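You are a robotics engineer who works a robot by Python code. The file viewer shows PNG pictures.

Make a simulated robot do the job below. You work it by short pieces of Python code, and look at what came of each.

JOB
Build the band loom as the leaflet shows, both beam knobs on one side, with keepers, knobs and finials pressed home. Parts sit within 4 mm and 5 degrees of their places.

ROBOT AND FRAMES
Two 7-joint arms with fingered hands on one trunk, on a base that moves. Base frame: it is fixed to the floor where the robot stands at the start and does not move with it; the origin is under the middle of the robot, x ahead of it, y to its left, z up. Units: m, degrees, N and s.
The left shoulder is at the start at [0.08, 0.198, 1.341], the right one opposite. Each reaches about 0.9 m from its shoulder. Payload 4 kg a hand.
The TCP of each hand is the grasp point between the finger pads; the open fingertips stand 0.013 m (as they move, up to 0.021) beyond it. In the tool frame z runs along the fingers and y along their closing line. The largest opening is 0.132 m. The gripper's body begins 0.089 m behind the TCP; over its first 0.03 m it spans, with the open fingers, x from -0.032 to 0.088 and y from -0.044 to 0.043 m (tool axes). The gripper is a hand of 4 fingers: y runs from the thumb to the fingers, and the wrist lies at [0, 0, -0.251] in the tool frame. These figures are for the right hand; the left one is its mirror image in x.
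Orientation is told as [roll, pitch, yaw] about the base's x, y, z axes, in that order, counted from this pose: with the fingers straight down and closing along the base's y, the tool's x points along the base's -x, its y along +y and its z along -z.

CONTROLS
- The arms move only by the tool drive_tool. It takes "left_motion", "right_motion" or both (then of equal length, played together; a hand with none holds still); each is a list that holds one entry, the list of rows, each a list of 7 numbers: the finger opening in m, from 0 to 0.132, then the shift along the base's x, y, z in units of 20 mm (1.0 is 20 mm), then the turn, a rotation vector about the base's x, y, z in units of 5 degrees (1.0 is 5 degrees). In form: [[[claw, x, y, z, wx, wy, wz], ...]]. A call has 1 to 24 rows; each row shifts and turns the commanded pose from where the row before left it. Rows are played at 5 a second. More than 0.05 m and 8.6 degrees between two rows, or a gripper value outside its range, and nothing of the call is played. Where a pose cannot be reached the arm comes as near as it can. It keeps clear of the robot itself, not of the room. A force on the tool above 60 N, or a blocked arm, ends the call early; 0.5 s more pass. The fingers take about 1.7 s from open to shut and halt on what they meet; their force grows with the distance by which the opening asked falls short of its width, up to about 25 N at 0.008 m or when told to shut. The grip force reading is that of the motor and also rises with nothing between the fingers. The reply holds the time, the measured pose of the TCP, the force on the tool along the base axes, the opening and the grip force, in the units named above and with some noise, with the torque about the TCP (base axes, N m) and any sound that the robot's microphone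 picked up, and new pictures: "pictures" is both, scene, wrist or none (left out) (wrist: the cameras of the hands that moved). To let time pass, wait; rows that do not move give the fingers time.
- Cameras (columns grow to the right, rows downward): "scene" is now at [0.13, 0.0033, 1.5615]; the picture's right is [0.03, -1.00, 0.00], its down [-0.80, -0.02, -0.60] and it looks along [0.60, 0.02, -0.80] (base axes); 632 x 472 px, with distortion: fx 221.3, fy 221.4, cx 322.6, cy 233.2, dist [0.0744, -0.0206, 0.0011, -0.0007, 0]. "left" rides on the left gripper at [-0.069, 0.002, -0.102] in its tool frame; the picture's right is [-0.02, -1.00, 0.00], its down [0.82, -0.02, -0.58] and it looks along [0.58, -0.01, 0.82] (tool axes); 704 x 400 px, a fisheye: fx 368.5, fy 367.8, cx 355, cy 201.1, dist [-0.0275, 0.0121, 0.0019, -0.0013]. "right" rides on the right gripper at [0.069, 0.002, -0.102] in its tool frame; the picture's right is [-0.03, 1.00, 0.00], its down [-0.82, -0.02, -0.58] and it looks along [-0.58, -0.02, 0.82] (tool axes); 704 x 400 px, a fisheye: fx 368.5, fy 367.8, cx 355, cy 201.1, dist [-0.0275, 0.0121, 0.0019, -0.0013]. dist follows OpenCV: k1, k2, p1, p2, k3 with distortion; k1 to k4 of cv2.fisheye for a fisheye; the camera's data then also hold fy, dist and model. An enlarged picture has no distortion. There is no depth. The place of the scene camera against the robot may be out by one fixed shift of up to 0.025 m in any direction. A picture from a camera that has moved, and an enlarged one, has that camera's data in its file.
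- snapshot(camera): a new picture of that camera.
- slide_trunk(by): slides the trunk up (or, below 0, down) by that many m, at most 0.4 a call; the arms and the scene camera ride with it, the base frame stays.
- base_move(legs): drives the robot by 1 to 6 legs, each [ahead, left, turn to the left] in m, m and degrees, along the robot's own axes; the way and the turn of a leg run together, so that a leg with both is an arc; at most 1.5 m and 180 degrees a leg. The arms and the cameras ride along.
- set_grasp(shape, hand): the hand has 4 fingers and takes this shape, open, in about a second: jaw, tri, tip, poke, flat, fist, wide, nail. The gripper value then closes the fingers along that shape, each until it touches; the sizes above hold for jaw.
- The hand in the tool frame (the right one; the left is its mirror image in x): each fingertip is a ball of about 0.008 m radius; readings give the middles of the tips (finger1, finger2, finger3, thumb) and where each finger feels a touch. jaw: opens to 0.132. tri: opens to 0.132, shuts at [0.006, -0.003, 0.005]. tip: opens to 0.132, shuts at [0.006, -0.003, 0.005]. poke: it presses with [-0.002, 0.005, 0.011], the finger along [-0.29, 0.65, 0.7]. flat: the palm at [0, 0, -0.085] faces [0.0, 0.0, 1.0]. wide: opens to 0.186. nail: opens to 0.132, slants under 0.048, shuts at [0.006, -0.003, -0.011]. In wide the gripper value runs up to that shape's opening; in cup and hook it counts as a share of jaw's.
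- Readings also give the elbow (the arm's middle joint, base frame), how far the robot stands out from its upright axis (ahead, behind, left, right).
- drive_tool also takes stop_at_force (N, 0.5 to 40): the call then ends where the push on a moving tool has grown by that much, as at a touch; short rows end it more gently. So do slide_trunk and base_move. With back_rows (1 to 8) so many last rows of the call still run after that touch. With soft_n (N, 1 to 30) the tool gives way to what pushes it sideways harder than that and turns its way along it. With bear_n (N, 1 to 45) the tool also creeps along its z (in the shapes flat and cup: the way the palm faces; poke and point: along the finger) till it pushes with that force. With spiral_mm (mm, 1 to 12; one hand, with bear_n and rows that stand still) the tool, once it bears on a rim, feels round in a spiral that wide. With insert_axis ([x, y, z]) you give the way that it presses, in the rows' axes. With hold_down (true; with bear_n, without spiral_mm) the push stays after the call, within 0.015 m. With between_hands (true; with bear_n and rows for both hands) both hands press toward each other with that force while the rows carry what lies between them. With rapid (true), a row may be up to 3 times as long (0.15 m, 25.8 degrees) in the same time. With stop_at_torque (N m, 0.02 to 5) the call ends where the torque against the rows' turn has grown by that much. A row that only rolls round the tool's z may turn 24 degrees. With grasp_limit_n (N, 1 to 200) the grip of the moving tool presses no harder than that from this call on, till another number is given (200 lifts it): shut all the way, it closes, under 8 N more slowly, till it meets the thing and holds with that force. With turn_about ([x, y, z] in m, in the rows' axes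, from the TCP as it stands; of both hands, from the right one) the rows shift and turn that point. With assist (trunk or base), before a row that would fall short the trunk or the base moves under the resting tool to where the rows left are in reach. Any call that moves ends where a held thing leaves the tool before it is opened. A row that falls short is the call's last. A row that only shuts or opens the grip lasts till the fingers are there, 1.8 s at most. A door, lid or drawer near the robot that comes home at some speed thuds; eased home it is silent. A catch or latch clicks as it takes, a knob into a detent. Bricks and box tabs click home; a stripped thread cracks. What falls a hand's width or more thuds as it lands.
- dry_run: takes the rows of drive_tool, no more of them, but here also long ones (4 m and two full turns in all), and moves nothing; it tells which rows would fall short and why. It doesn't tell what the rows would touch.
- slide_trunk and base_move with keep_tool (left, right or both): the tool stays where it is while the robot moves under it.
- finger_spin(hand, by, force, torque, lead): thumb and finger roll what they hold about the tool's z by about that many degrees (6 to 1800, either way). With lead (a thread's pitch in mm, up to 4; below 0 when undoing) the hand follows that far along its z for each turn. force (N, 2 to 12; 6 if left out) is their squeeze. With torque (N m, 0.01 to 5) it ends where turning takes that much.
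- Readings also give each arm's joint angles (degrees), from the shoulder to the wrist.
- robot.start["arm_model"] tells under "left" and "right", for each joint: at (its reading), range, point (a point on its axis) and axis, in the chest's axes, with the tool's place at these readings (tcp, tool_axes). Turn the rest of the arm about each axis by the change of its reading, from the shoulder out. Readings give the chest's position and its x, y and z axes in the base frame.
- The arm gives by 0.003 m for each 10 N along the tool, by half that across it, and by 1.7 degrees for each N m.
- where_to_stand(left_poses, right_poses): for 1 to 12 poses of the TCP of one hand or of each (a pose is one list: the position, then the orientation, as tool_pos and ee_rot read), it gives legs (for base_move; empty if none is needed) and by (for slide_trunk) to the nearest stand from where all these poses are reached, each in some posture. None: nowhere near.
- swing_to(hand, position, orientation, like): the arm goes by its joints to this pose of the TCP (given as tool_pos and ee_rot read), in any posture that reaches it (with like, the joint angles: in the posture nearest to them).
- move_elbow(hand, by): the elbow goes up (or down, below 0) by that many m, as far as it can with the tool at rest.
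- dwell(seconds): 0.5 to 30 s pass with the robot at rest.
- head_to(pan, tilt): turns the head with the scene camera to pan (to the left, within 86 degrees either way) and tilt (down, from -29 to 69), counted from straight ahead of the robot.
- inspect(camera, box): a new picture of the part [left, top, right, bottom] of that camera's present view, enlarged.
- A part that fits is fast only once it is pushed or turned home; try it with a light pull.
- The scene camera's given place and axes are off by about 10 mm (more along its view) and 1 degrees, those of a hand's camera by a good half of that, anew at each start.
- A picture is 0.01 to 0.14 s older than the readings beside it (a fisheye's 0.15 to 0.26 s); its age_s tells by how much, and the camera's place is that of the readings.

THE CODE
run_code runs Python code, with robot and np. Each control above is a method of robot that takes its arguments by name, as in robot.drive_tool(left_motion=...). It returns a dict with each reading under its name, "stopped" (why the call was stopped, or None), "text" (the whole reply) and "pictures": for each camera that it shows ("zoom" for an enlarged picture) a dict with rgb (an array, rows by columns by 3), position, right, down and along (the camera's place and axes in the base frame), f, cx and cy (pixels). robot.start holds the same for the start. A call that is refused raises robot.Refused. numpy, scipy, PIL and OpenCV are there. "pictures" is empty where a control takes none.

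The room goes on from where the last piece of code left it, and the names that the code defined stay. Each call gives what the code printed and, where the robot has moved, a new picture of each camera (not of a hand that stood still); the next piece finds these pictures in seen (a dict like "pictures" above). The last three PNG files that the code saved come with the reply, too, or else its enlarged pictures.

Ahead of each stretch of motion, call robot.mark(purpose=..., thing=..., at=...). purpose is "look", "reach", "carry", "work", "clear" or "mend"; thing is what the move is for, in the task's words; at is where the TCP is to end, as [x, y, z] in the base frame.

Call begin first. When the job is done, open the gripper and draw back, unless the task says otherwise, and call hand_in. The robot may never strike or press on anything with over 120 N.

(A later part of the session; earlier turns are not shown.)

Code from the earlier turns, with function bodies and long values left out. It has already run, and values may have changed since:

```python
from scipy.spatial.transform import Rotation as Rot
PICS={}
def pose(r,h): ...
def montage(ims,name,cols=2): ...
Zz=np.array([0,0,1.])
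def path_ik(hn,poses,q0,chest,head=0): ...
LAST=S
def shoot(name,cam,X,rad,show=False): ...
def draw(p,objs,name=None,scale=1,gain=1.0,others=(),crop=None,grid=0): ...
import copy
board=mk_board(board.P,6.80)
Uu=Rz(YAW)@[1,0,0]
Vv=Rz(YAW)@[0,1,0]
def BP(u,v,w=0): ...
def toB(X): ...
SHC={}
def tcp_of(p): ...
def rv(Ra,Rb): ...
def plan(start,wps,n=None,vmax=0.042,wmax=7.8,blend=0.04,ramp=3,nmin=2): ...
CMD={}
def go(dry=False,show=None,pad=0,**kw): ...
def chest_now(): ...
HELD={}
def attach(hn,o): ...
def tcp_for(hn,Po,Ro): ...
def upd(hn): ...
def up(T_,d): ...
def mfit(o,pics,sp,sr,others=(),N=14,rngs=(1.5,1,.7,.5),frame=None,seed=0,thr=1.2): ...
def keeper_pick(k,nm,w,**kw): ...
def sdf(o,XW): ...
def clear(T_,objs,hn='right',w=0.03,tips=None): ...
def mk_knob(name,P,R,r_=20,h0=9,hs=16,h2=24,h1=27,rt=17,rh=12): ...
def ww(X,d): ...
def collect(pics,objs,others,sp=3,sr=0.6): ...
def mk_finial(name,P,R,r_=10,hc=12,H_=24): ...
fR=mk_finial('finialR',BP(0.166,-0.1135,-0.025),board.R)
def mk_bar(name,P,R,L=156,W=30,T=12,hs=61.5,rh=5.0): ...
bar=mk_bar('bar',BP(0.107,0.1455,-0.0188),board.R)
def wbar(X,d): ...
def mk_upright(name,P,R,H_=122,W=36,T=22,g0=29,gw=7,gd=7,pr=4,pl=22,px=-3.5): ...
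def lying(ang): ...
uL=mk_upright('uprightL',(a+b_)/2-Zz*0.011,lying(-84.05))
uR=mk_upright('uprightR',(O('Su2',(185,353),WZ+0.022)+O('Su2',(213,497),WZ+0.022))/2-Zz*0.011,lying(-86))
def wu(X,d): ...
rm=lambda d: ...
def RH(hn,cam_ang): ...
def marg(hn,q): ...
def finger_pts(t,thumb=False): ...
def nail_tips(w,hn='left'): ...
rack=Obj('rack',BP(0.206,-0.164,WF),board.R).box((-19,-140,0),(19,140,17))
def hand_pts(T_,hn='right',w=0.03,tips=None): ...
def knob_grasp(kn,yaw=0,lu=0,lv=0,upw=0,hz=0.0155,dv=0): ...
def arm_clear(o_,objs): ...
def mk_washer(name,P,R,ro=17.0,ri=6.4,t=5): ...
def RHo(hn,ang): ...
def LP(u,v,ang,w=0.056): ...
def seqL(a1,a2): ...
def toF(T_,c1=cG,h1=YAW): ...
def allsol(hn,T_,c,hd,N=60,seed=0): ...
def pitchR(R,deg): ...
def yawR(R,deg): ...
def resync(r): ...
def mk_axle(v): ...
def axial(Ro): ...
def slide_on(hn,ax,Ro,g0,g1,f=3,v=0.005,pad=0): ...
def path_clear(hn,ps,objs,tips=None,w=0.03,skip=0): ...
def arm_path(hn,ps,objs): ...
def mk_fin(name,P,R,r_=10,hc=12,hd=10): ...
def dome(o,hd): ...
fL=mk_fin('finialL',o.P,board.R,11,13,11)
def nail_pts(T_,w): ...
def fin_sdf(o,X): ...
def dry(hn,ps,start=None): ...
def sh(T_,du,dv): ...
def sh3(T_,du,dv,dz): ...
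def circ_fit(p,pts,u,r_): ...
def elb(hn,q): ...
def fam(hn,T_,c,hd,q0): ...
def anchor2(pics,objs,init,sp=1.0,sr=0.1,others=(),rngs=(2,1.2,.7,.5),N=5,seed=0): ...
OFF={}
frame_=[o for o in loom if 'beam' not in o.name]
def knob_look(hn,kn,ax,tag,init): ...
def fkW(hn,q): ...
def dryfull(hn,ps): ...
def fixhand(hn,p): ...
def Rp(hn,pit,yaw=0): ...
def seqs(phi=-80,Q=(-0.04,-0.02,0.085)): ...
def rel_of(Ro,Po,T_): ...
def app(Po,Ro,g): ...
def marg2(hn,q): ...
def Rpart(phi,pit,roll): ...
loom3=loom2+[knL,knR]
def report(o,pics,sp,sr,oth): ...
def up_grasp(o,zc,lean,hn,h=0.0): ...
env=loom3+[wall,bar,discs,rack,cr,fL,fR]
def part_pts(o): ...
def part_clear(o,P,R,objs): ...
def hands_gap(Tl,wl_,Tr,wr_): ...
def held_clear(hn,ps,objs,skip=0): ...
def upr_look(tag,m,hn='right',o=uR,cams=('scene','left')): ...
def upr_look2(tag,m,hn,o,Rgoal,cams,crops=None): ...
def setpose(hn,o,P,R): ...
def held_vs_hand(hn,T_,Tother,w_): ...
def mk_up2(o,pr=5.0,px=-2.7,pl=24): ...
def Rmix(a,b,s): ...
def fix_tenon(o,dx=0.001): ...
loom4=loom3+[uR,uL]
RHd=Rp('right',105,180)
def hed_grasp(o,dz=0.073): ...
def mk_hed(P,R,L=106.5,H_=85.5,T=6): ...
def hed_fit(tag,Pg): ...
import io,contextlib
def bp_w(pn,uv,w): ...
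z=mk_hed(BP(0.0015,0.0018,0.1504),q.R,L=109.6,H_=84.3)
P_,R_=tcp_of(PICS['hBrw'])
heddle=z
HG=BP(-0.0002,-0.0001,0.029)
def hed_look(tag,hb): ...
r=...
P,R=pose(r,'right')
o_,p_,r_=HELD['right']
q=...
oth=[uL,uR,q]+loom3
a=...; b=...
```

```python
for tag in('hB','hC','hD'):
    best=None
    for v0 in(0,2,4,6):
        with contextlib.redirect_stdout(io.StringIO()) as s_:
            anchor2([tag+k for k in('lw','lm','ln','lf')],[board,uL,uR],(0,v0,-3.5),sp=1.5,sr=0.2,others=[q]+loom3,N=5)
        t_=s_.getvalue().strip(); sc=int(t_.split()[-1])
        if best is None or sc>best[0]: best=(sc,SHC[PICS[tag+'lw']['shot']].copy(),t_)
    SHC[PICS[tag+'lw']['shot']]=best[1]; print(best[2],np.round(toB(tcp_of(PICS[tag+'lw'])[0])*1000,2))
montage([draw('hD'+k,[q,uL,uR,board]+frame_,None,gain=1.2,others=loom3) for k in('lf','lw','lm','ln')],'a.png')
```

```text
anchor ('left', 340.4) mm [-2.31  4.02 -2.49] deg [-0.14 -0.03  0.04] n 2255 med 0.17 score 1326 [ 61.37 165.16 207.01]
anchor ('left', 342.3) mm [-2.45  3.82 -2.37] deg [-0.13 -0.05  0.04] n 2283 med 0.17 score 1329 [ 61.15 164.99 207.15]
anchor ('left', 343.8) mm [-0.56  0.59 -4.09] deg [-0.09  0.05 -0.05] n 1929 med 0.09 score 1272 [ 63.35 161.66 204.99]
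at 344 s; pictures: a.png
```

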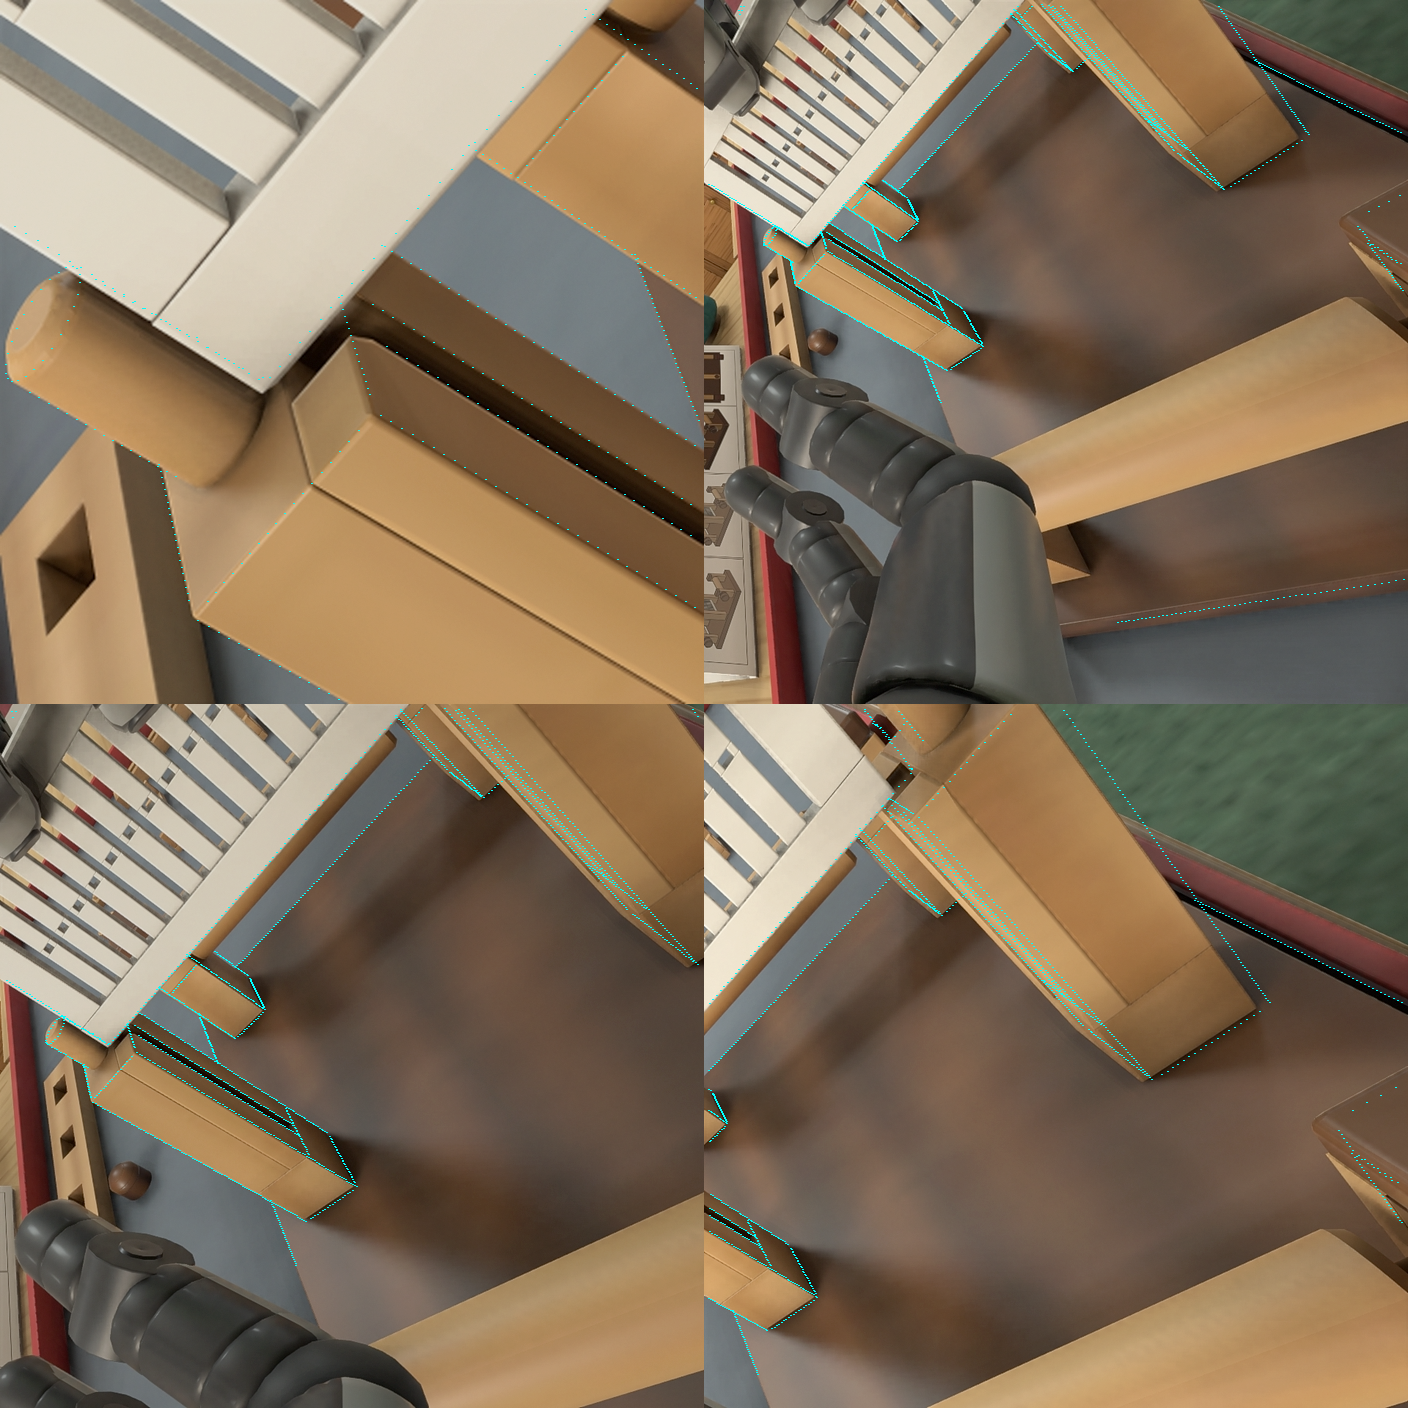

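```python
tag='hD'
anchor2([tag+k for k in('lw','lm','ln','lf')],[board,uL,uR],(-2.6,4.2,-2.4),sp=0.6,sr=0.15,others=[q]+loom3,N=8,rngs=(1.5,1,.7,.5))
for tag,q0 in(('hB',z),('hC',mk_hed(BP(-0.0013,-0.0013,0.1266),board.R,109.6,84.3)),('hD',q)):
    qq=copy.copy(q0)
    if tag=='hB': qq.P=BP(0.0015,0.0018,0.1504); qq.R=Rot.from_rotvec(board.R@np.radians([-0.36,1.04,-0.17])).as_matrix()@board.R
    with contextlib.redirect_stdout(io.StringIO()): mfit(qq,[tag+'lf',tag+'lh',tag+'lm',tag+'rw',tag+'rh',tag+'rb'],(1,1,1),(0.5,0.5,0.5),others=[uL,uR]+loom3,N=12,rngs=(2,1.2,.7,.5))
    print(tag,np.round(toB(qq.P)*1000,2),np.round(np.degrees(rv(board.R,qq.R))@board.R,2),'corners',np.round(toB(qq.W([-0.0548,0,0]))*1000,2),np.round(toB(qq.W([0.0548,0,0]))*1000,2))
    P_,R_=tcp_of(PICS[tag+'rw']); print('   in hand',np.round(R_.T@(qq.P-P_)*1000,2),np.round(np.degrees(rv(RHd.T@board.R,R_.T@qq.R)),2))
montage([draw('hD'+k,[qq,uL,uR,board]+frame_,None,gain=1.2,others=loom3) for k in('lf','lw','lm','ln')],'a.png')
```

```text
anchor ('left', 343.8) mm [-2.58  3.86 -2.23] deg [-0.1  -0.03  0.06] n 2237 med 0.16 score 1366
hB [  1.43   1.83 150.75] [-0.36  0.93 -0.16] corners [-53.37   1.99 151.65] [ 56.22   1.68 149.86]
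   in hand [18.24 -1.63 73.93] [ 0.87  1.15 -0.23]
hC [ -1.21  -1.31 126.46] [ 0.03 -0.09 -0.33] corners [-56.01  -0.99 126.37] [ 53.59  -1.62 126.55]
   in hand [18.12 -1.61 73.71] [ 0.9   1.01 -0.06]
hD [  1.86  -0.57 122.59] [-0.3  -0.88  0.27] corners [-52.93  -0.83 121.75] [ 56.66  -0.31 123.43]
   in hand [17.26 -1.89 73.78] [ 1.11  0.28 -0.2 ]
at 344 s; pictures: a.png
```

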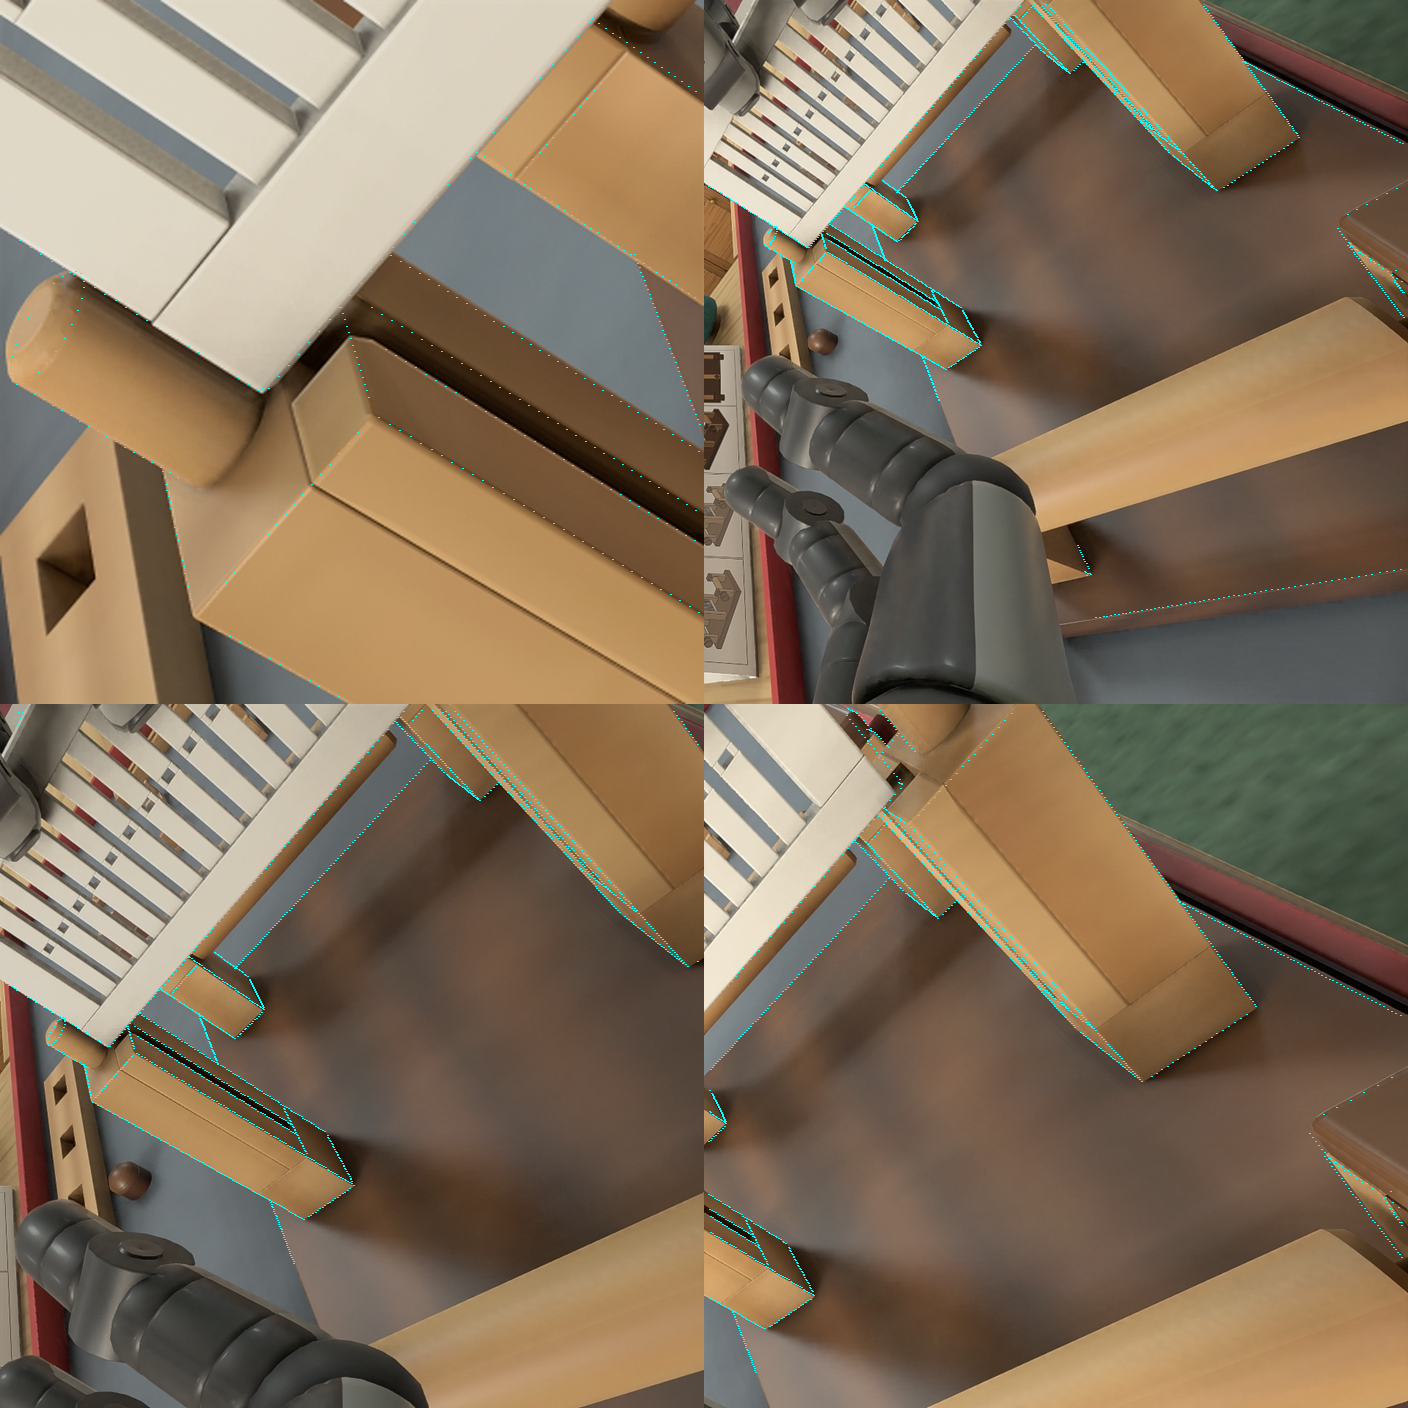

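```python
q=qq; P_,R_=tcp_of(PICS['hDrw'])
heddle.P,heddle.R=q.P,q.R; CMD['right']=(P_,R_); attach('right',heddle)
def hed_pose(nu,nw,pit,v=-0.1):
    R=Rot.from_rotvec(Vv*np.radians(pit)).as_matrix()@board.R
    return tcp_for('right',BP(nu/1000,v/1000,nw/1000)+R@np.array([0.0548,0,0]),R)
ps=[hed_pose(-53.4,120.6,-1.4,-0.4),hed_pose(-54.2,119.4,-2.0,-0.2),hed_pose(-55.2,119.0,-2.1),hed_pose(-55.8,118.6,-2.1),hed_pose(-55.8,117.2,-1.8),hed_pose(-55.8,115.5,-1.4),hed_pose(-55.6,113,-1.0),hed_pose(-55.3,110,-0.5),hed_pose(-55.1,106,-0.1)]
r=go(right=dict(poses=ps),stop_at_force=3.5)
P,R=pose(r,'right'); o_,p_,r_=HELD['right']; print(np.round(toB(P+R@p_)*1000,1), r.get('heard'))
upd('right')
OFF['left']=np.array([-2.5,3.9,-2.3])
def hed_look(tag,hb):
    oth=[uL,uR,heddle]+loom3
    shoot(tag+'lw','left',board.P,0.19); shoot(tag+'lm','left',BP(0.03,0,0.08),0.09); shoot(tag+'lf','left',BP(0.055,0,hb),0.025); shoot(tag+'lh','left',BP(0,0,hb+0.02),0.07); shoot(tag+'ln','left',BP(-0.05,0,0.07),0.06)
    anchor2([tag+k for k in('lw','lm','ln','lf')],[board,uL,uR],(-2.5,3.9,-2.3),sp=0.6,sr=0.15,others=oth,N=6,rngs=(1.5,1,.7,.5))
    shoot(tag+'rw','right',BP(0.02,0,0.05),0.15); shoot(tag+'rh','right',heddle.W([-0.03,0,0.06]),0.06); shoot(tag+'rf','right',BP(0.07,0,0.0),0.12); shoot(tag+'rb','right',heddle.W([-0.0545,0,0.01]),0.04)
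    anchor2([tag+k for k in('rw','rf')],frame_,OFF.get('right',(0,0,0)),sp=1.5,sr=0.15,others=oth,N=8)
    q=copy.copy(heddle); mfit(q,[tag+'lf',tag+'lh',tag+'lm',tag+'rw',tag+'rh',tag+'rb'],(1,1,1),(0.5,0.5,0.5),others=[uL,uR]+loom3,N=12,rngs=(2,1.2,.7,.5))
    print('heddle',np.round(toB(q.P)*1000,2),np.round(np.degrees(rv(board.R,q.R))@board.R,2),'corners',np.round(toB(q.W([-0.0548,0,0]))*1000,2),np.round(toB(q.W([0.0548,0,0]))*1000,2))
    montage([draw(tag+k,[q,uL,uR],None,gain=1.1,others=loom3) for k in('lf','ln','rw','rb')],'a.png')
    return q
q=hed_look('hE',0.12)
```

```text
in hand mm [17.26 -1.89 73.78]
t=346.7 stopped=None
 right: P=[0.5401, 0.1742, 1.0939] rot=[1.2, -15.3, 6.5] F=[0.4, 0.2, 0.8] T=[-0.01, 0.03, -0.03] w=0.0023 g=13.4 q=[-47.3, -0.7, 59.0, 63.4, 114.0, 141.4, 77.2]
  right_touch: [[0.0177, 0.0017, 0.0036], [-0.018, 0.0031, 0.0048], [-0.0175, -0.0029, 0.0046], [0.0198, -0.003, 0.0037]]
  right joints allow a turn about the tool's z of: [110.0, -260.0]
  stops so far: 3
  right in board mm [ -2.6   0.7 181.8] minus aim mm [ 0.7  0.4 -0.1] deg [ 0.03  0.07 -0.09]
[  0.3   0.3 106. ] None
anchor ('left', 346.7) mm [-3.07  3.07 -1.94] deg [ 0.04 -0.12  0.13] n 2023 med 0.19 score 1100
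anchor ('right', 346.7) mm [ 0.56 -1.41 -1.03] deg [-0.11  0.23  0.02] n 644 med 0.51 score 214
   score 0.669 mm [ 1.16 -1.74 -0.04] deg [ 0.06 -0.14  0.13]
   score 0.669 mm [ 1.16 -1.75 -0.04] deg [ 0.06 -0.14  0.13]
   score 0.669 mm [ 1.16 -1.75 -0.05] deg [ 0.06 -0.13  0.13]
heddle [  0.86  -1.84 106.05] [ 0.07 -0.24  0.13] corners [-53.93  -1.97 105.82] [ 55.66  -1.71 106.28]
at 347 s; pictures: scene, right, a.png
```

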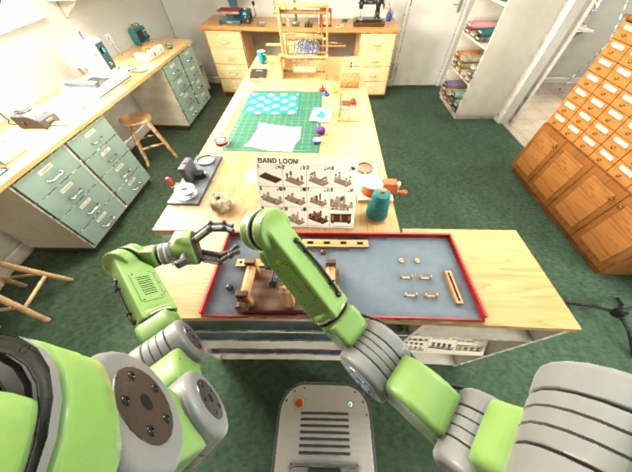

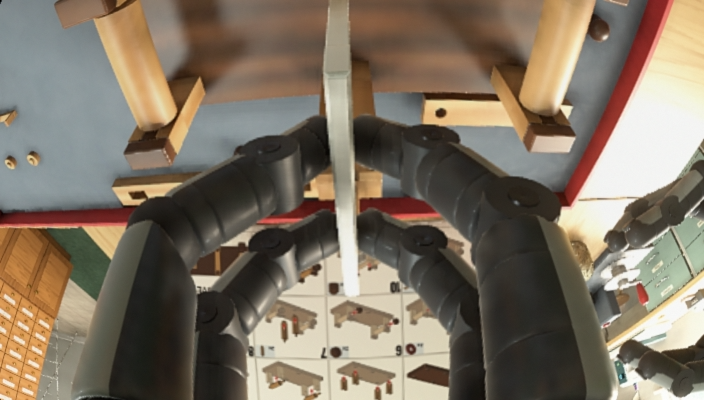

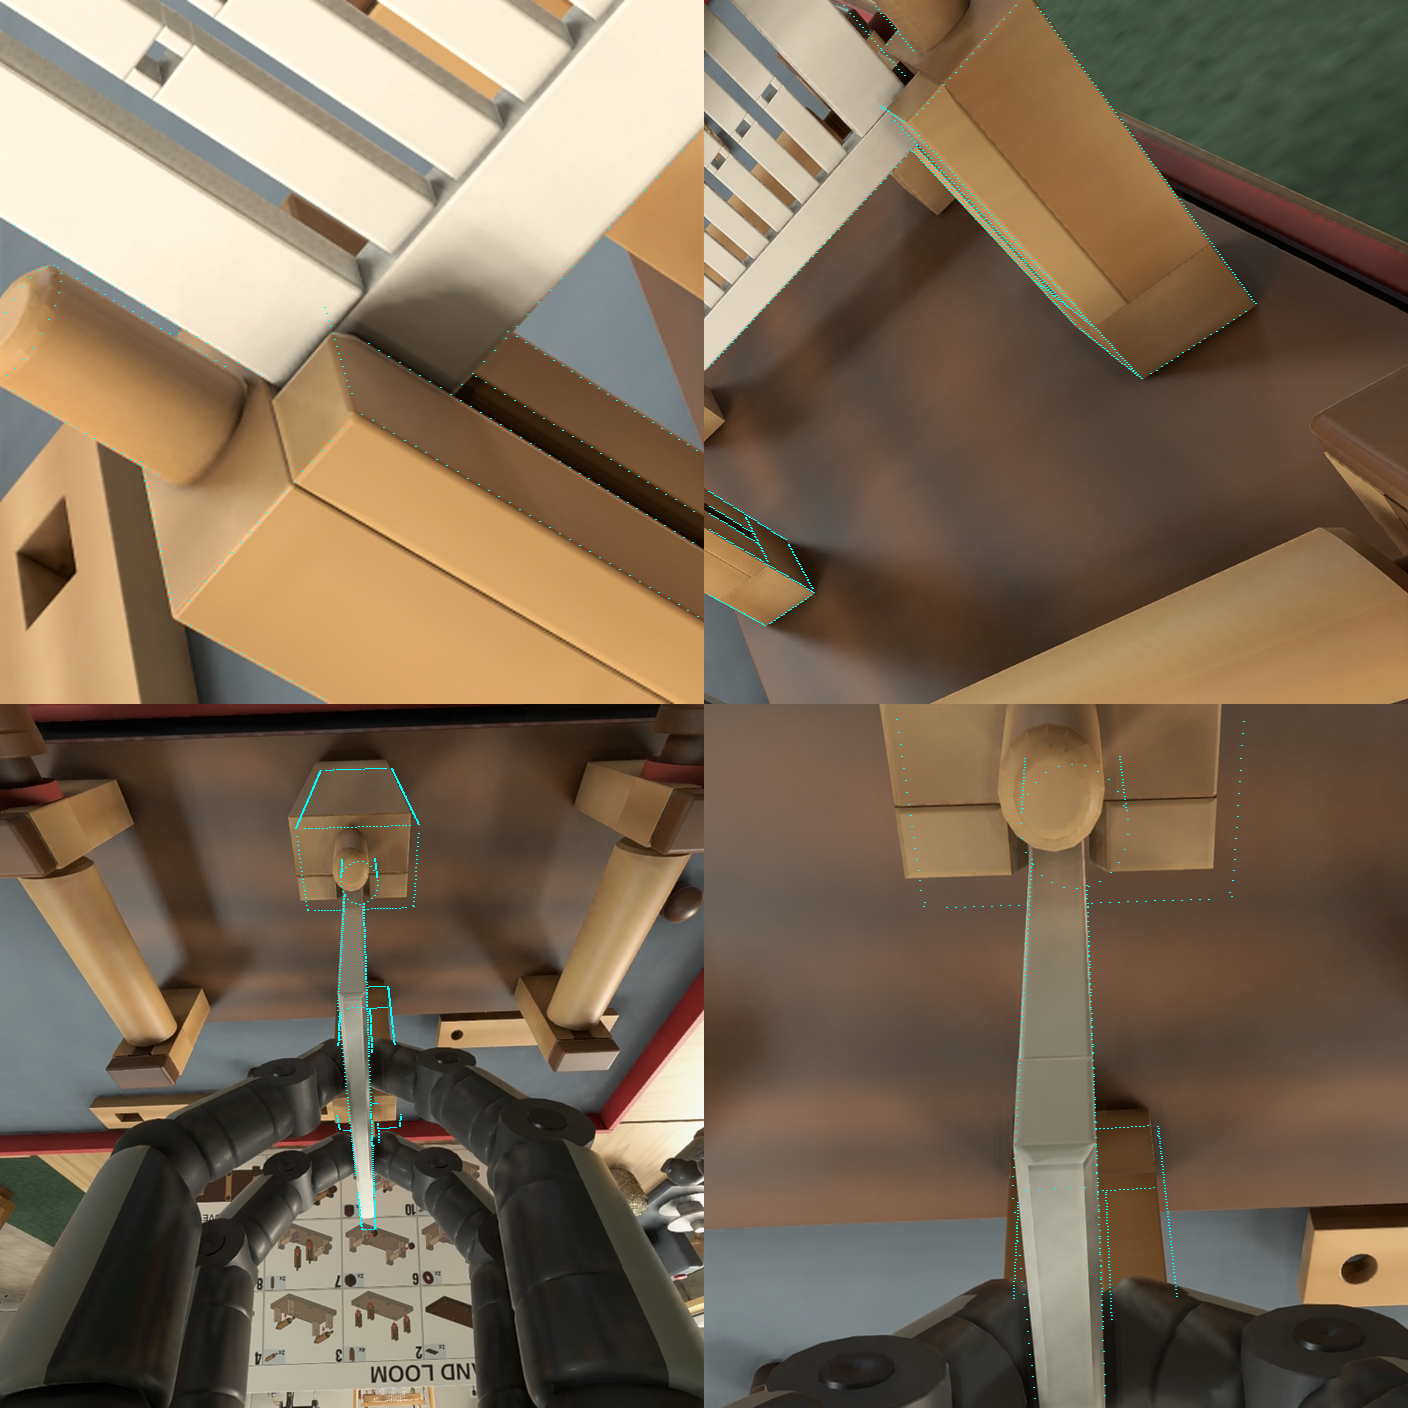

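```python
Tend=tcp_for('right',BP(-0.0006,-0.0002,0.026),board.R)
print(path_clear('right',plan(CMD['right'],[Tend]),[uL,uR]+loom3,w=0.006), dry('right',plan(CMD['right'],[Tend])))
r=go(right=dict(wps=[Tend],vmax=0.005,ramp=1),stop_at_force=4,pad=1)
P,R=pose(r,'right'); o_,p_,r_=HELD['right']; print(np.round(toB(P+R@p_)*1000,1), r.get('heard'))
upd('right')
shoot('hFl','left',BP(0,0,0.07),0.1); shoot('hFr','right',BP(-0.03,0,0.1),0.07); shoot('hFs','scene',BP(0,0,0.08),0.1); shoot('hFl2','left',BP(0.048,0,0.03),0.03)
montage([draw(k,[heddle],None,gain=1.2,others=[uL,uR]) for k in('hFl','hFl2','hFr','hFs')],'a.png')
```

```text
{'uprightL': (14.6, 4), 'uprightR': (24.8, 3)} every row is in reach
t=350.9 stopped=stopped in row 19 (right hand): the force on the tool changed by as much as was asked; the commanded pose now lies on the row's line, as far along as the tool got
 right: P=[0.54, 0.1737, 1.0183] rot=[1.2, -15.4, 6.5] F=[0.5, -0.8, 0.9] T=[0.02, -0.03, 0.02] w=0.0025 g=14.1 q=[-47.4, -0.1, 45.5, 68.3, 124.0, 127.3, 88.6]
  right_touch: [[0.0181, 0.0015, 0.004], [-0.0184, 0.0023, 0.0054], [-0.0183, -0.004, 0.0044], [0.0194, -0.0034, 0.003]]
  right joints allow a turn about the tool's z of: [90.0, -280.0]
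  stops so far: 3
  stopped in row 19 (right hand): the force on the tool changed by as much as was asked; the commanded pose now lies on the row's line, as far along as the tool got
  right in board mm [ -2.7   0.2 106.2] minus aim mm [ 0.7 -0.   4.4] deg [ 0.03 -0.13 -0.09]
[ 0.2 -0.2 30.4] None
at 351 s; pictures: scene, right, a.png
```

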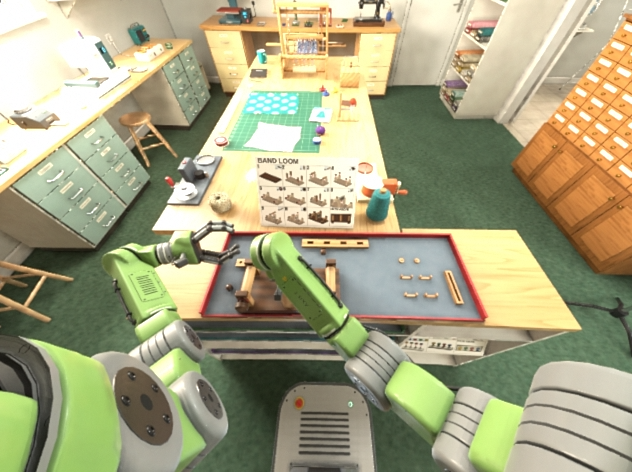

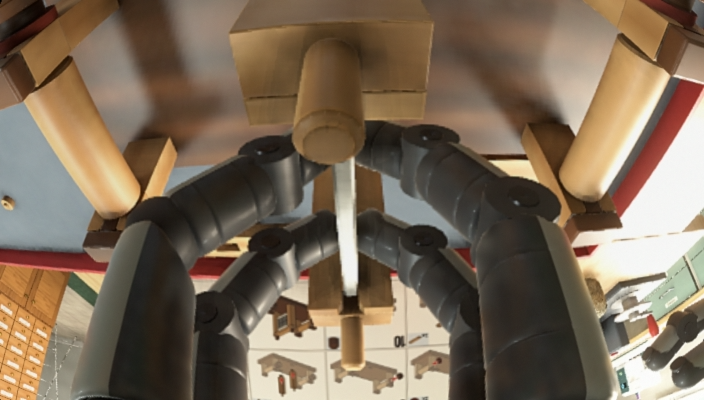

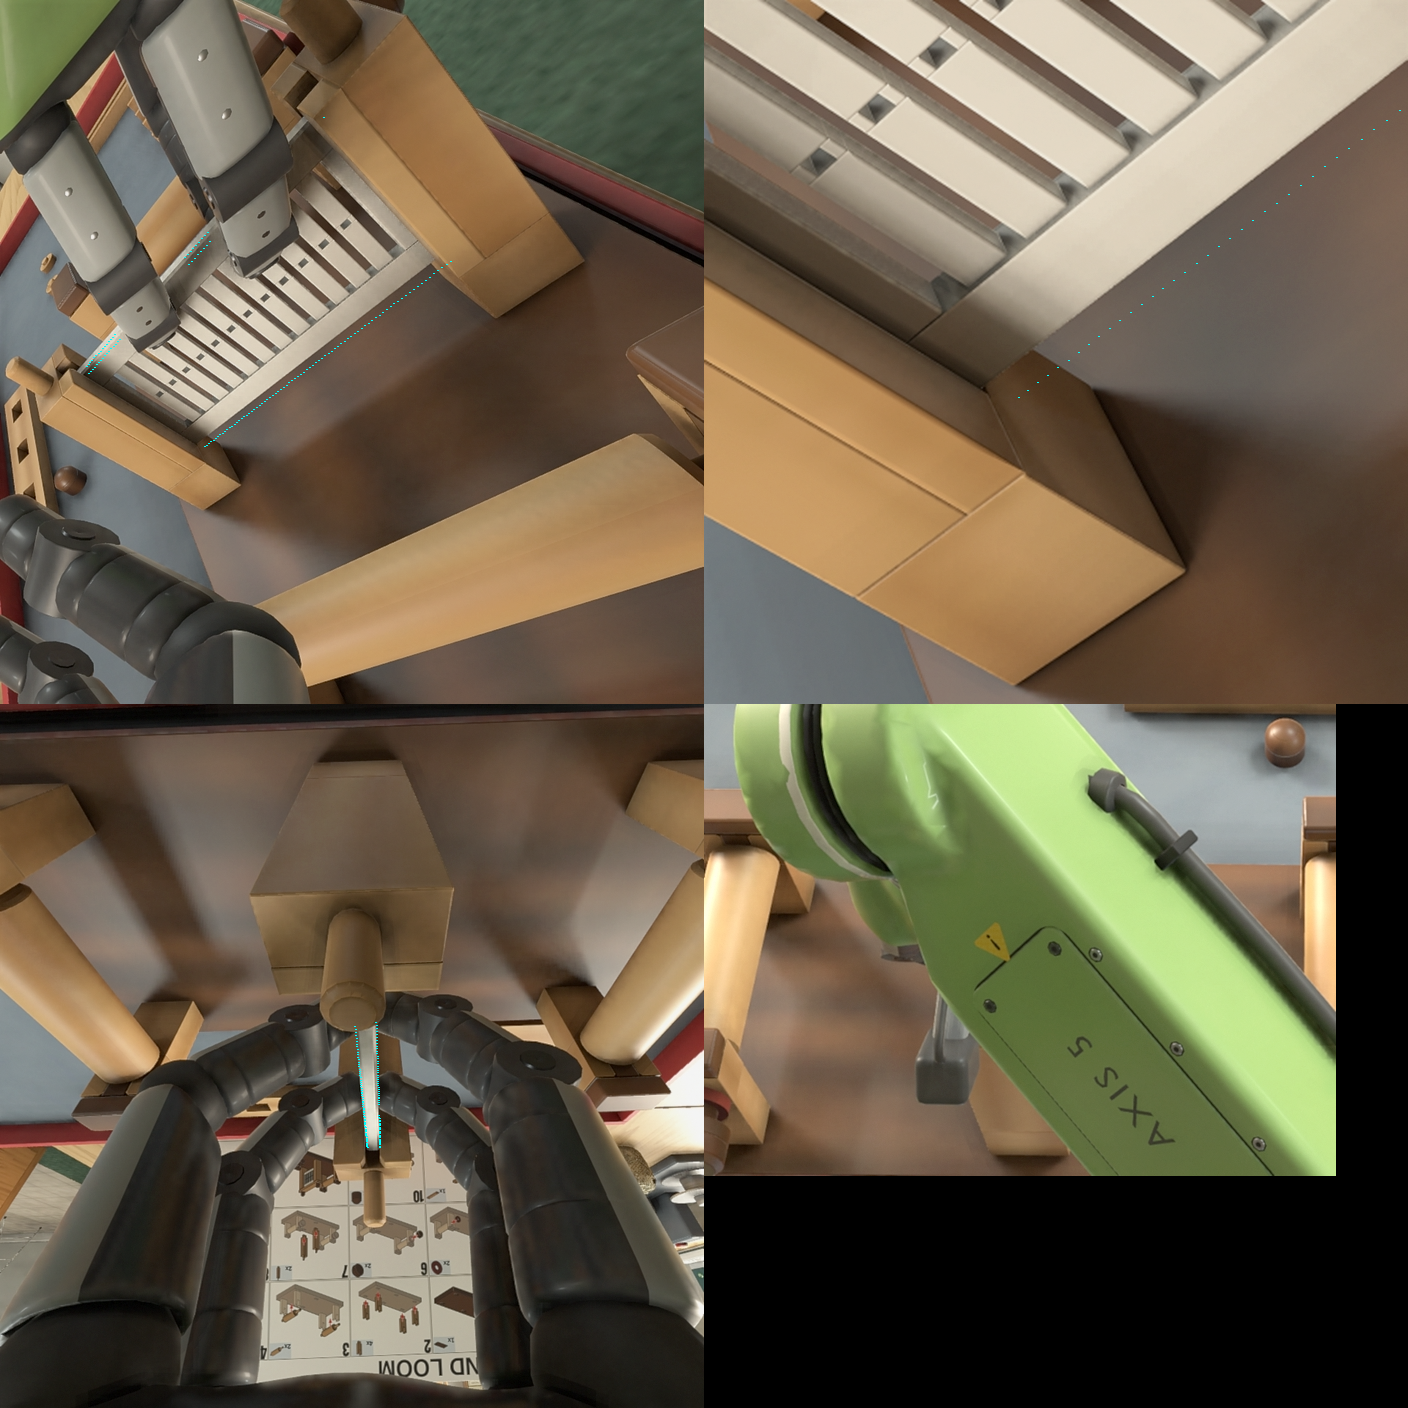

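```python
heddle.P=BP(-0.0002,0,0.0305); heddle.R=board.R.copy()
loom5=loom4+[heddle]
print([o.name for o in loom4],[o.name for o in env])
print('bar',toB(bar.P)*1000,np.round(bar.R.T@board.R,3),bar.boxes,bar.circ)
print('fL',toB(fL.P)*1000,fL.dims,'fR',toB(fR.P)*1000,getattr(fR,'dims',None))
print('rack',toB(rack.P)*1000,rack.boxes,np.round(rack.R.T@board.R,2))
shoot('fs1','scene',fR.P+Zz*0.01,0.04); shoot('fs2','scene',fL.P+Zz*0.01,0.04); shoot('fs3','scene',board.P,0.2); shoot('fs4','scene',bar.W([0,0,0]),0.1); shoot('fl1','left',fR.P+Zz*0.01,0.03)
shoot('fl2','left',board.P,0.19); shoot('fl3','left',BP(0.03,0,0.08),0.09); shoot('fl4','left',BP(-0.05,0,0.07),0.06)
anchor2(['fl2','fl3','fl4'],[board,uL,uR],(-2.5,3.9,-2.3),sp=0.6,sr=0.15,others=loom5,N=6,rngs=(1.5,1,.7,.5))
anchor2(['fs3'],frame_,OFF['scene'],sp=1.0,sr=0.1,others=loom5,N=6)
fR=mk_fin('finialR',fR.P,board.R,*fL.dims)
montage([draw('fs1',[fR,rack],None,gain=1.3),draw('fs2',[fL],None,gain=1.3),draw('fl1',[fR,rack],None,gain=1.3),draw('hBrf',[fR,bar,rack,fL],None,gain=1.3,others=loom4)],'a.png')
```

```text
['board', 'post1', 'post2', 'post3', 'post4', 'beam1', 'beam2', 'k1', 'k2', 'k3', 'k4', 'washerA', 'washerB', 'knobL', 'knobR', 'uprightR', 'uprightL'] ['board', 'post1', 'post2', 'post3', 'post4', 'beam1', 'beam2', 'k1', 'k2', 'k3', 'k4', 'washerA', 'washerB', 'knobL', 'knobR', 'wall', 'bar', 'discs', 'rack', 'cradles', 'finialL', 'finialR']
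bar [107.8688 146.6878 -19.4004] [[ 1.    -0.    -0.003]
 [ 0.     1.    -0.001]
 [ 0.003  0.001  1.   ]] [(array([-0.0149, -0.078 ,  0.    ]), array([0.0149, 0.078 , 0.012 ]))] [(np.float64(0.005550035020527021), np.float64(0.011953188212047789), array([0.   , 0.062])), (np.float64(0.005550035020527021), np.float64(0.011953188212047789), array([ 0.   , -0.062]))]
fL [  8.178  228.0831 -26.1945] (11, 13, 11) fR [ 166.  -113.5  -25. ] None
rack [ 206. -164.  -26.] [(array([-0.019, -0.14 ,  0.   ]), array([0.019, 0.14 , 0.017]))] [[ 1. -0.  0.]
 [-0.  1.  0.]
 [ 0.  0.  1.]]
anchor ('left', 350.9) mm [-3.2   3.6  -2.42] deg [-0.13 -0.06  0.06] n 1426 med 0.16 score 851
anchor ('scene', 350.9) mm [-0.7   0.63 -0.8 ] deg [-0.03 -0.06 -0.01] n 512 med 0.31 score 219
at 351 s; pictures: a.png
```

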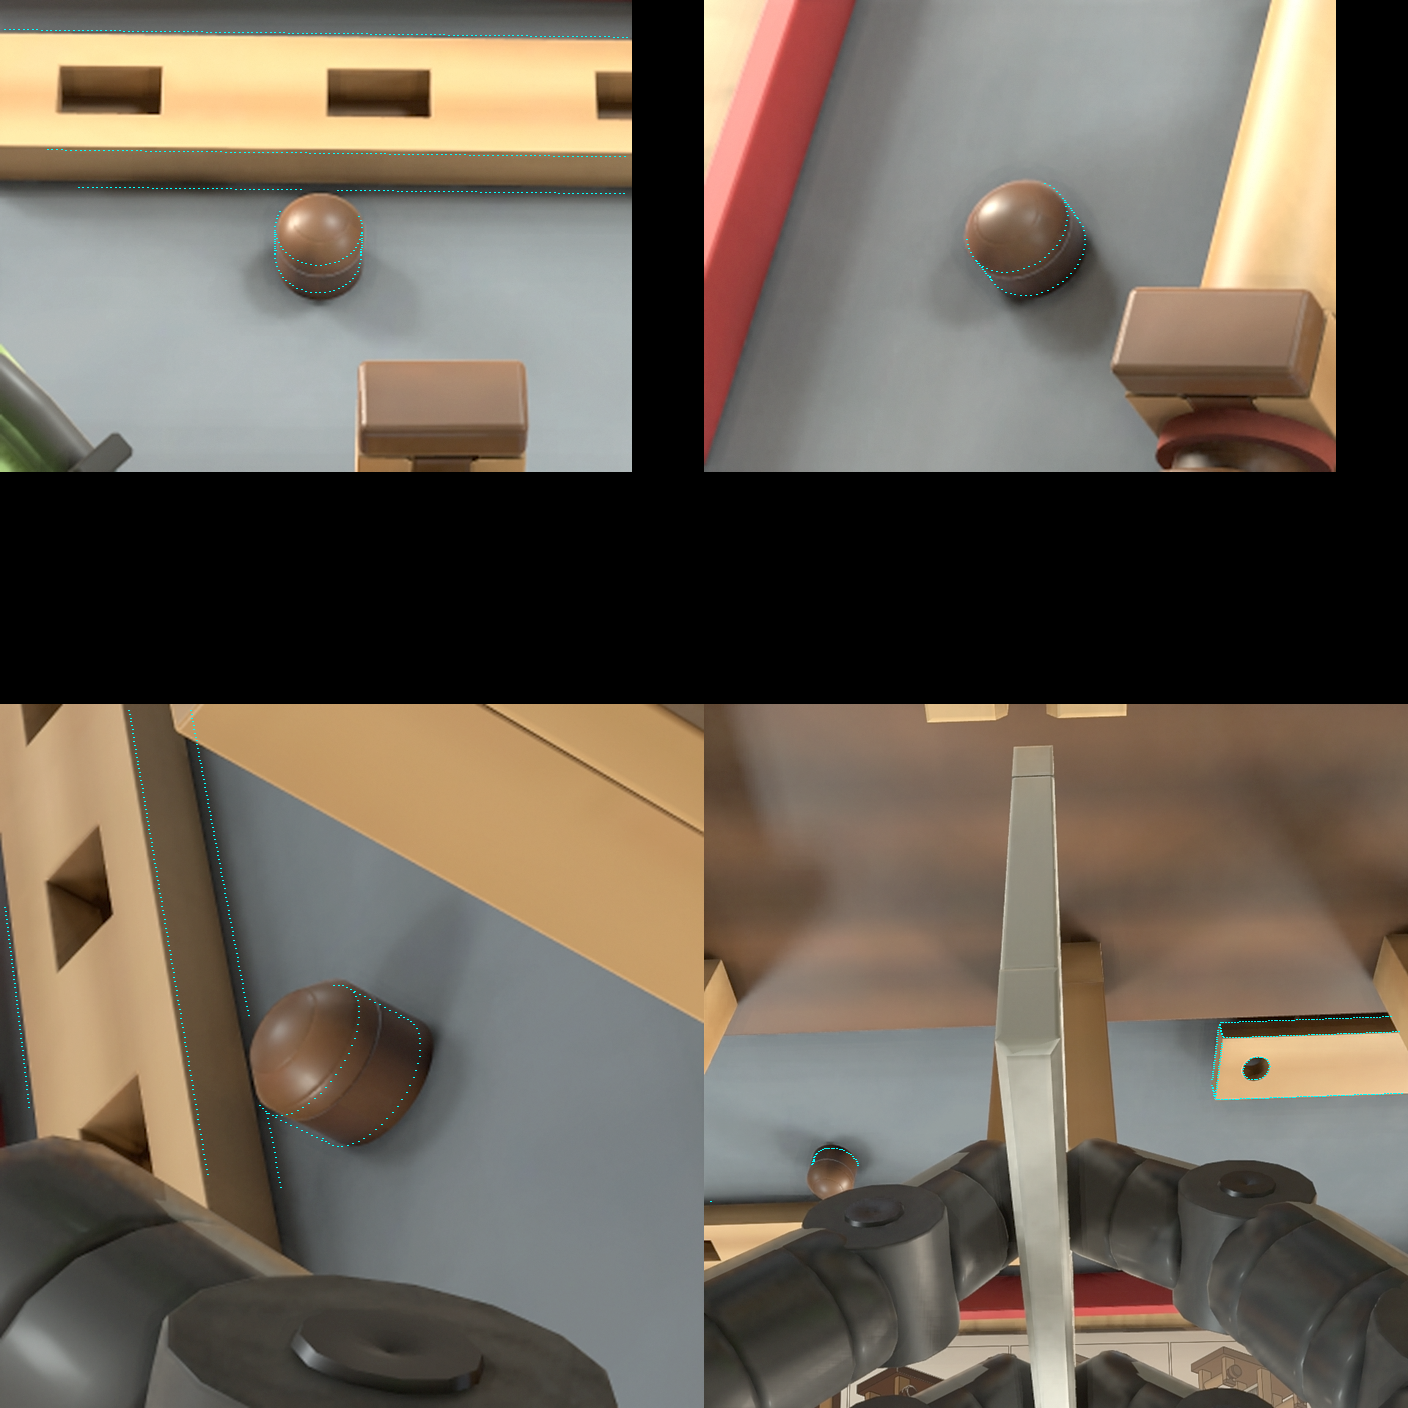

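```python
fR=report(fR,['fs1','fl1','hBrf','hBlh'],(2,2,1),(0.01,0.01,0.01),loom5)
fL=report(fL,['fs2','hBrw'],(2,2,0.5),(0.01,0.01,0.01),loom5)
rack=report(rack,['fs1','fl1','hBrf','hBrw','hBlh'],(2,2,1),(0.01,0.01,0.5),loom5)
bar=report(bar,['fs4','fs3','hBrf','hBrw','hCrf'],(1,1,1),(0.3,0.3,0.5),loom5)
env=[o for o in env if o.name not in('finialL','finialR','rack','bar')]+[fL,fR,rack,bar]
ps_=PICS['fs3']; print('leaflet foot', [bp_w('fs3',uv,-30) for uv in[(300,5)]])
raw=dict(robot.snapshot(camera='scene')['pictures']['scene']); raw['cam']='scene'; raw['shot']=('scene',LAST['time_s']); PICS['raw']=raw
print([bp_w('raw',uv,-28) for uv in[(261,227),(354,229),(377,218)]])
c,hd=chest_now()
def ikq(hn,wps,start=None,q0=None):
    ps=plan(start or CMD[hn],wps); o=path_ik(hn,ps,LAST[hn+'_joint angles'] if q0 is None else q0,c,hd)
    return f"worst {1000*max(a[2] for a in o):.1f} minmarg {min(marg(hn,a[0]) for a in o):.0f} end {np.round(o[-1][0])} marg {marg(hn,o[-1][0]):.0f} elbow {elb(hn,o[-1][0])[2]} {elb(hn,o[-1][0])[1]}"
for pit in(80,85,90):
    G=(BP(0.108,0.2027,-0.0085),Rp('left',pit,-90))
    print(pit,clear(G,[o for o in env if o is not bar]+loom5,'left',0.042),ikq('left',[up(G,0.08),G]))
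    for yaw,u_ in((-180,0.056),(0,-0.056)):
        Tp=(BP(u_,0,0.165),Rp('left',pit,yaw))
        print('   ',yaw,ikq('left',[up(G,0.08),G,up(G,0.15),Tp]))
```

```text
finialR [ 165.4 -114.   -27.3] turn [0. 0. 0.] score 0.52
finialL [  7.3 227.4 -26.3] turn [ 0. -0. -0.] score 0.6
rack [ 208.9 -163.8  -27.8] turn [ 0. -0.  0.] score 0.34
bar [107.9 146.8 -19.4] turn [-0.1 -0.2  0.1] score 0.59
leaflet foot [array([269.75,  57.7 ])]
[array([302.26, 169.51]), array([ 297.26, -252.61]), array([ 365.5 , -365.83])]
80 {'board': 1.1, 'post1': 19.4, 'beam1': 28.6, 'k2': 22.0} worst 0.1 minmarg 18 end [  21.   20.   23.   48.   48. -117.   19.] marg 46 elbow [266.0, 268.0, -254.0] [133.0, 217.0, -157.0]
    -180 worst 0.2 minmarg 1 end [  -8.   -1.   78.   30.   75. -163.   -7.] marg 1 elbow [247.0, 173.0, -169.0] [77.0, 197.0, -168.0]
    0 worst 0.1 minmarg 2 end [ -14.  -58.   93.   80.   47. -134.  153.] marg 2 elbow [63.0, 201.0, -206.0] [-59.0, 232.0, -90.0]
85 {'board': 1.3, 'post1': 18.0, 'beam1': 24.8, 'k2': 21.8} worst 0.1 minmarg 18 end [  18.   18.   25.   50.   43. -116.   21.] marg 48 elbow [261.0, 258.0, -258.0] [128.0, 213.0, -159.0]
    -180 worst 0.1 minmarg 1 end [  -9.   -5.   75.   43.   74. -163.   -7.] marg 1 elbow [232.0, 174.0, -191.0] [64.0, 199.0, -167.0]
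    0 worst 0.2 minmarg 1 end [ -13.  -52.   94.   74.   55. -143.  159.] marg 1 elbow [84.0, 196.0, -204.0] [-51.0, 227.0, -102.0]
90 {'board': 0.6, 'post1': 14.7, 'beam1': 20.8, 'k2': 17.5} worst 0.1 minmarg 18 end [  16.   16.   26.   52.   38. -115.   22.] marg 49 elbow [257.0, 248.0, -262.0] [124.0, 210.0, -161.0]
    -180 worst 0.1 minmarg 1 end [  -9.   -8.   69.   57.   73. -163.   -7.] marg 1 elbow [218.0, 175.0, -216.0] [56.0, 201.0, -166.0]
    0 worst 0.1 minmarg 1 end [ -12.  -46.   94.   68.   65. -154.  168.] marg 1 elbow [105.0, 191.0, -202.0] [-40.0, 223.0, -116.0]
at 351 s; pictures: none, as the robot has not moved
```

```python
print(board.boxes,[ (o.name,np.round(toB(o.P)*1000,1).tolist()) for o in frame_])
for pit in(85,90,95,100):
    for vv in(0.2027,):
        G=(BP(0.108,vv,-0.0085),Rp('left',pit,-90))
        print(pit,vv,[clear(G,[o for o in env if o is not bar]+loom5,'left',w_) for w_ in(0.038,0.03)])
    Tp=(BP(0.056,0,0.165),Rp('left',pit,-180))
    ps=plan(CMD['left'],[up(G,0.08),G,up(G,0.15),Tp,up(Tp,-0.035)])
    print('   ',dryfull('left',ps))
```

```text
[(array([-0.0799, -0.175 , -0.024 ]), array([0.0799, 0.175 , 0.    ]))] [('board', [0.0, 0.0, 0.0]), ('post1', [58.0, 140.0, 0.0]), ('post2', [-58.0, 140.0, 0.0]), ('post3', [58.0, -140.0, 0.0]), ('post4', [-58.0, -140.0, 0.0]), ('k1', [58.0, -140.0, 78.0]), ('k2', [58.0, 140.0, 78.0]), ('k3', [-58.0, 140.0, 78.0]), ('k4', [-58.0, -140.0, 78.0])]
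85 0.2027 [{'board': 1.4, 'post1': 18.0, 'beam1': 25.1, 'k2': 21.8}, {'board': 1.4, 'post1': 18.3, 'beam1': 25.7, 'k2': 21.8}]
    left hand would fall short: row 12, 13, 14, 15 (row 12: the arm would meet the other arm; short by 0.009 m and 4.0 degrees; no clear posture reaches the last pose from here; it does with the base 0.0 m ahead and -0.1 to the left; it does with the tool turned by [-19.0, -23.0, 2.0] degrees about the base axes; with assist the rob
90 0.2027 [{'board': 0.6, 'post1': 14.7, 'beam1': 21.1, 'k2': 17.5}, {'board': 0.6, 'post1': 14.7, 'beam1': 21.9, 'k2': 17.5}]
    left hand would fall short: row 13, 14, 15, 16 (row 13: the arm would meet the other arm; short by 0.009 m and 4.0 degrees; no clear posture reaches the last pose from here; it does with the base 0.0 m ahead and -0.1 to the left; it does with the tool turned by [-19.0, -23.0, 0.0] degrees about the base axes; with assist the rob
95 0.2027 [{'board': -0.7, 'post1': 9.0, 'beam1': 17.5, 'k2': 9.9}, {'board': -0.9, 'post1': 9.0, 'beam1': 18.4, 'k2': 9.9}]
    left hand would fall short: row 13, 14, 15, 16 (row 13: the arm would meet the other arm; short by 0.027 m and 12.0 degrees; no clear posture reaches the last pose from here; it does with the base 0.0 m ahead and -0.1 to the left; it does with the tool turned by [-19.0, -23.0, -2.0] degrees about the base axes; with assist the r
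100 0.2027 [{'board': -2.2, 'post1': 1.7, 'beam1': 14.5, 'k2': 5.1}, {'board': -2.2, 'post1': 1.7, 'beam1': 15.4, 'k2': 5.1}]
    left hand would fall short: row 13, 14, 15, 16 (row 13: the arm would meet the other arm; short by 0.036 m and 16.0 degrees; no clear posture reaches the last pose from here; it does with the base -0.071 m ahead and -0.071 to the left; it does with the tool turned by [-18.0, -23.0, -4.0] degrees about the base axes; with assist
at 351 s; pictures: scene
```

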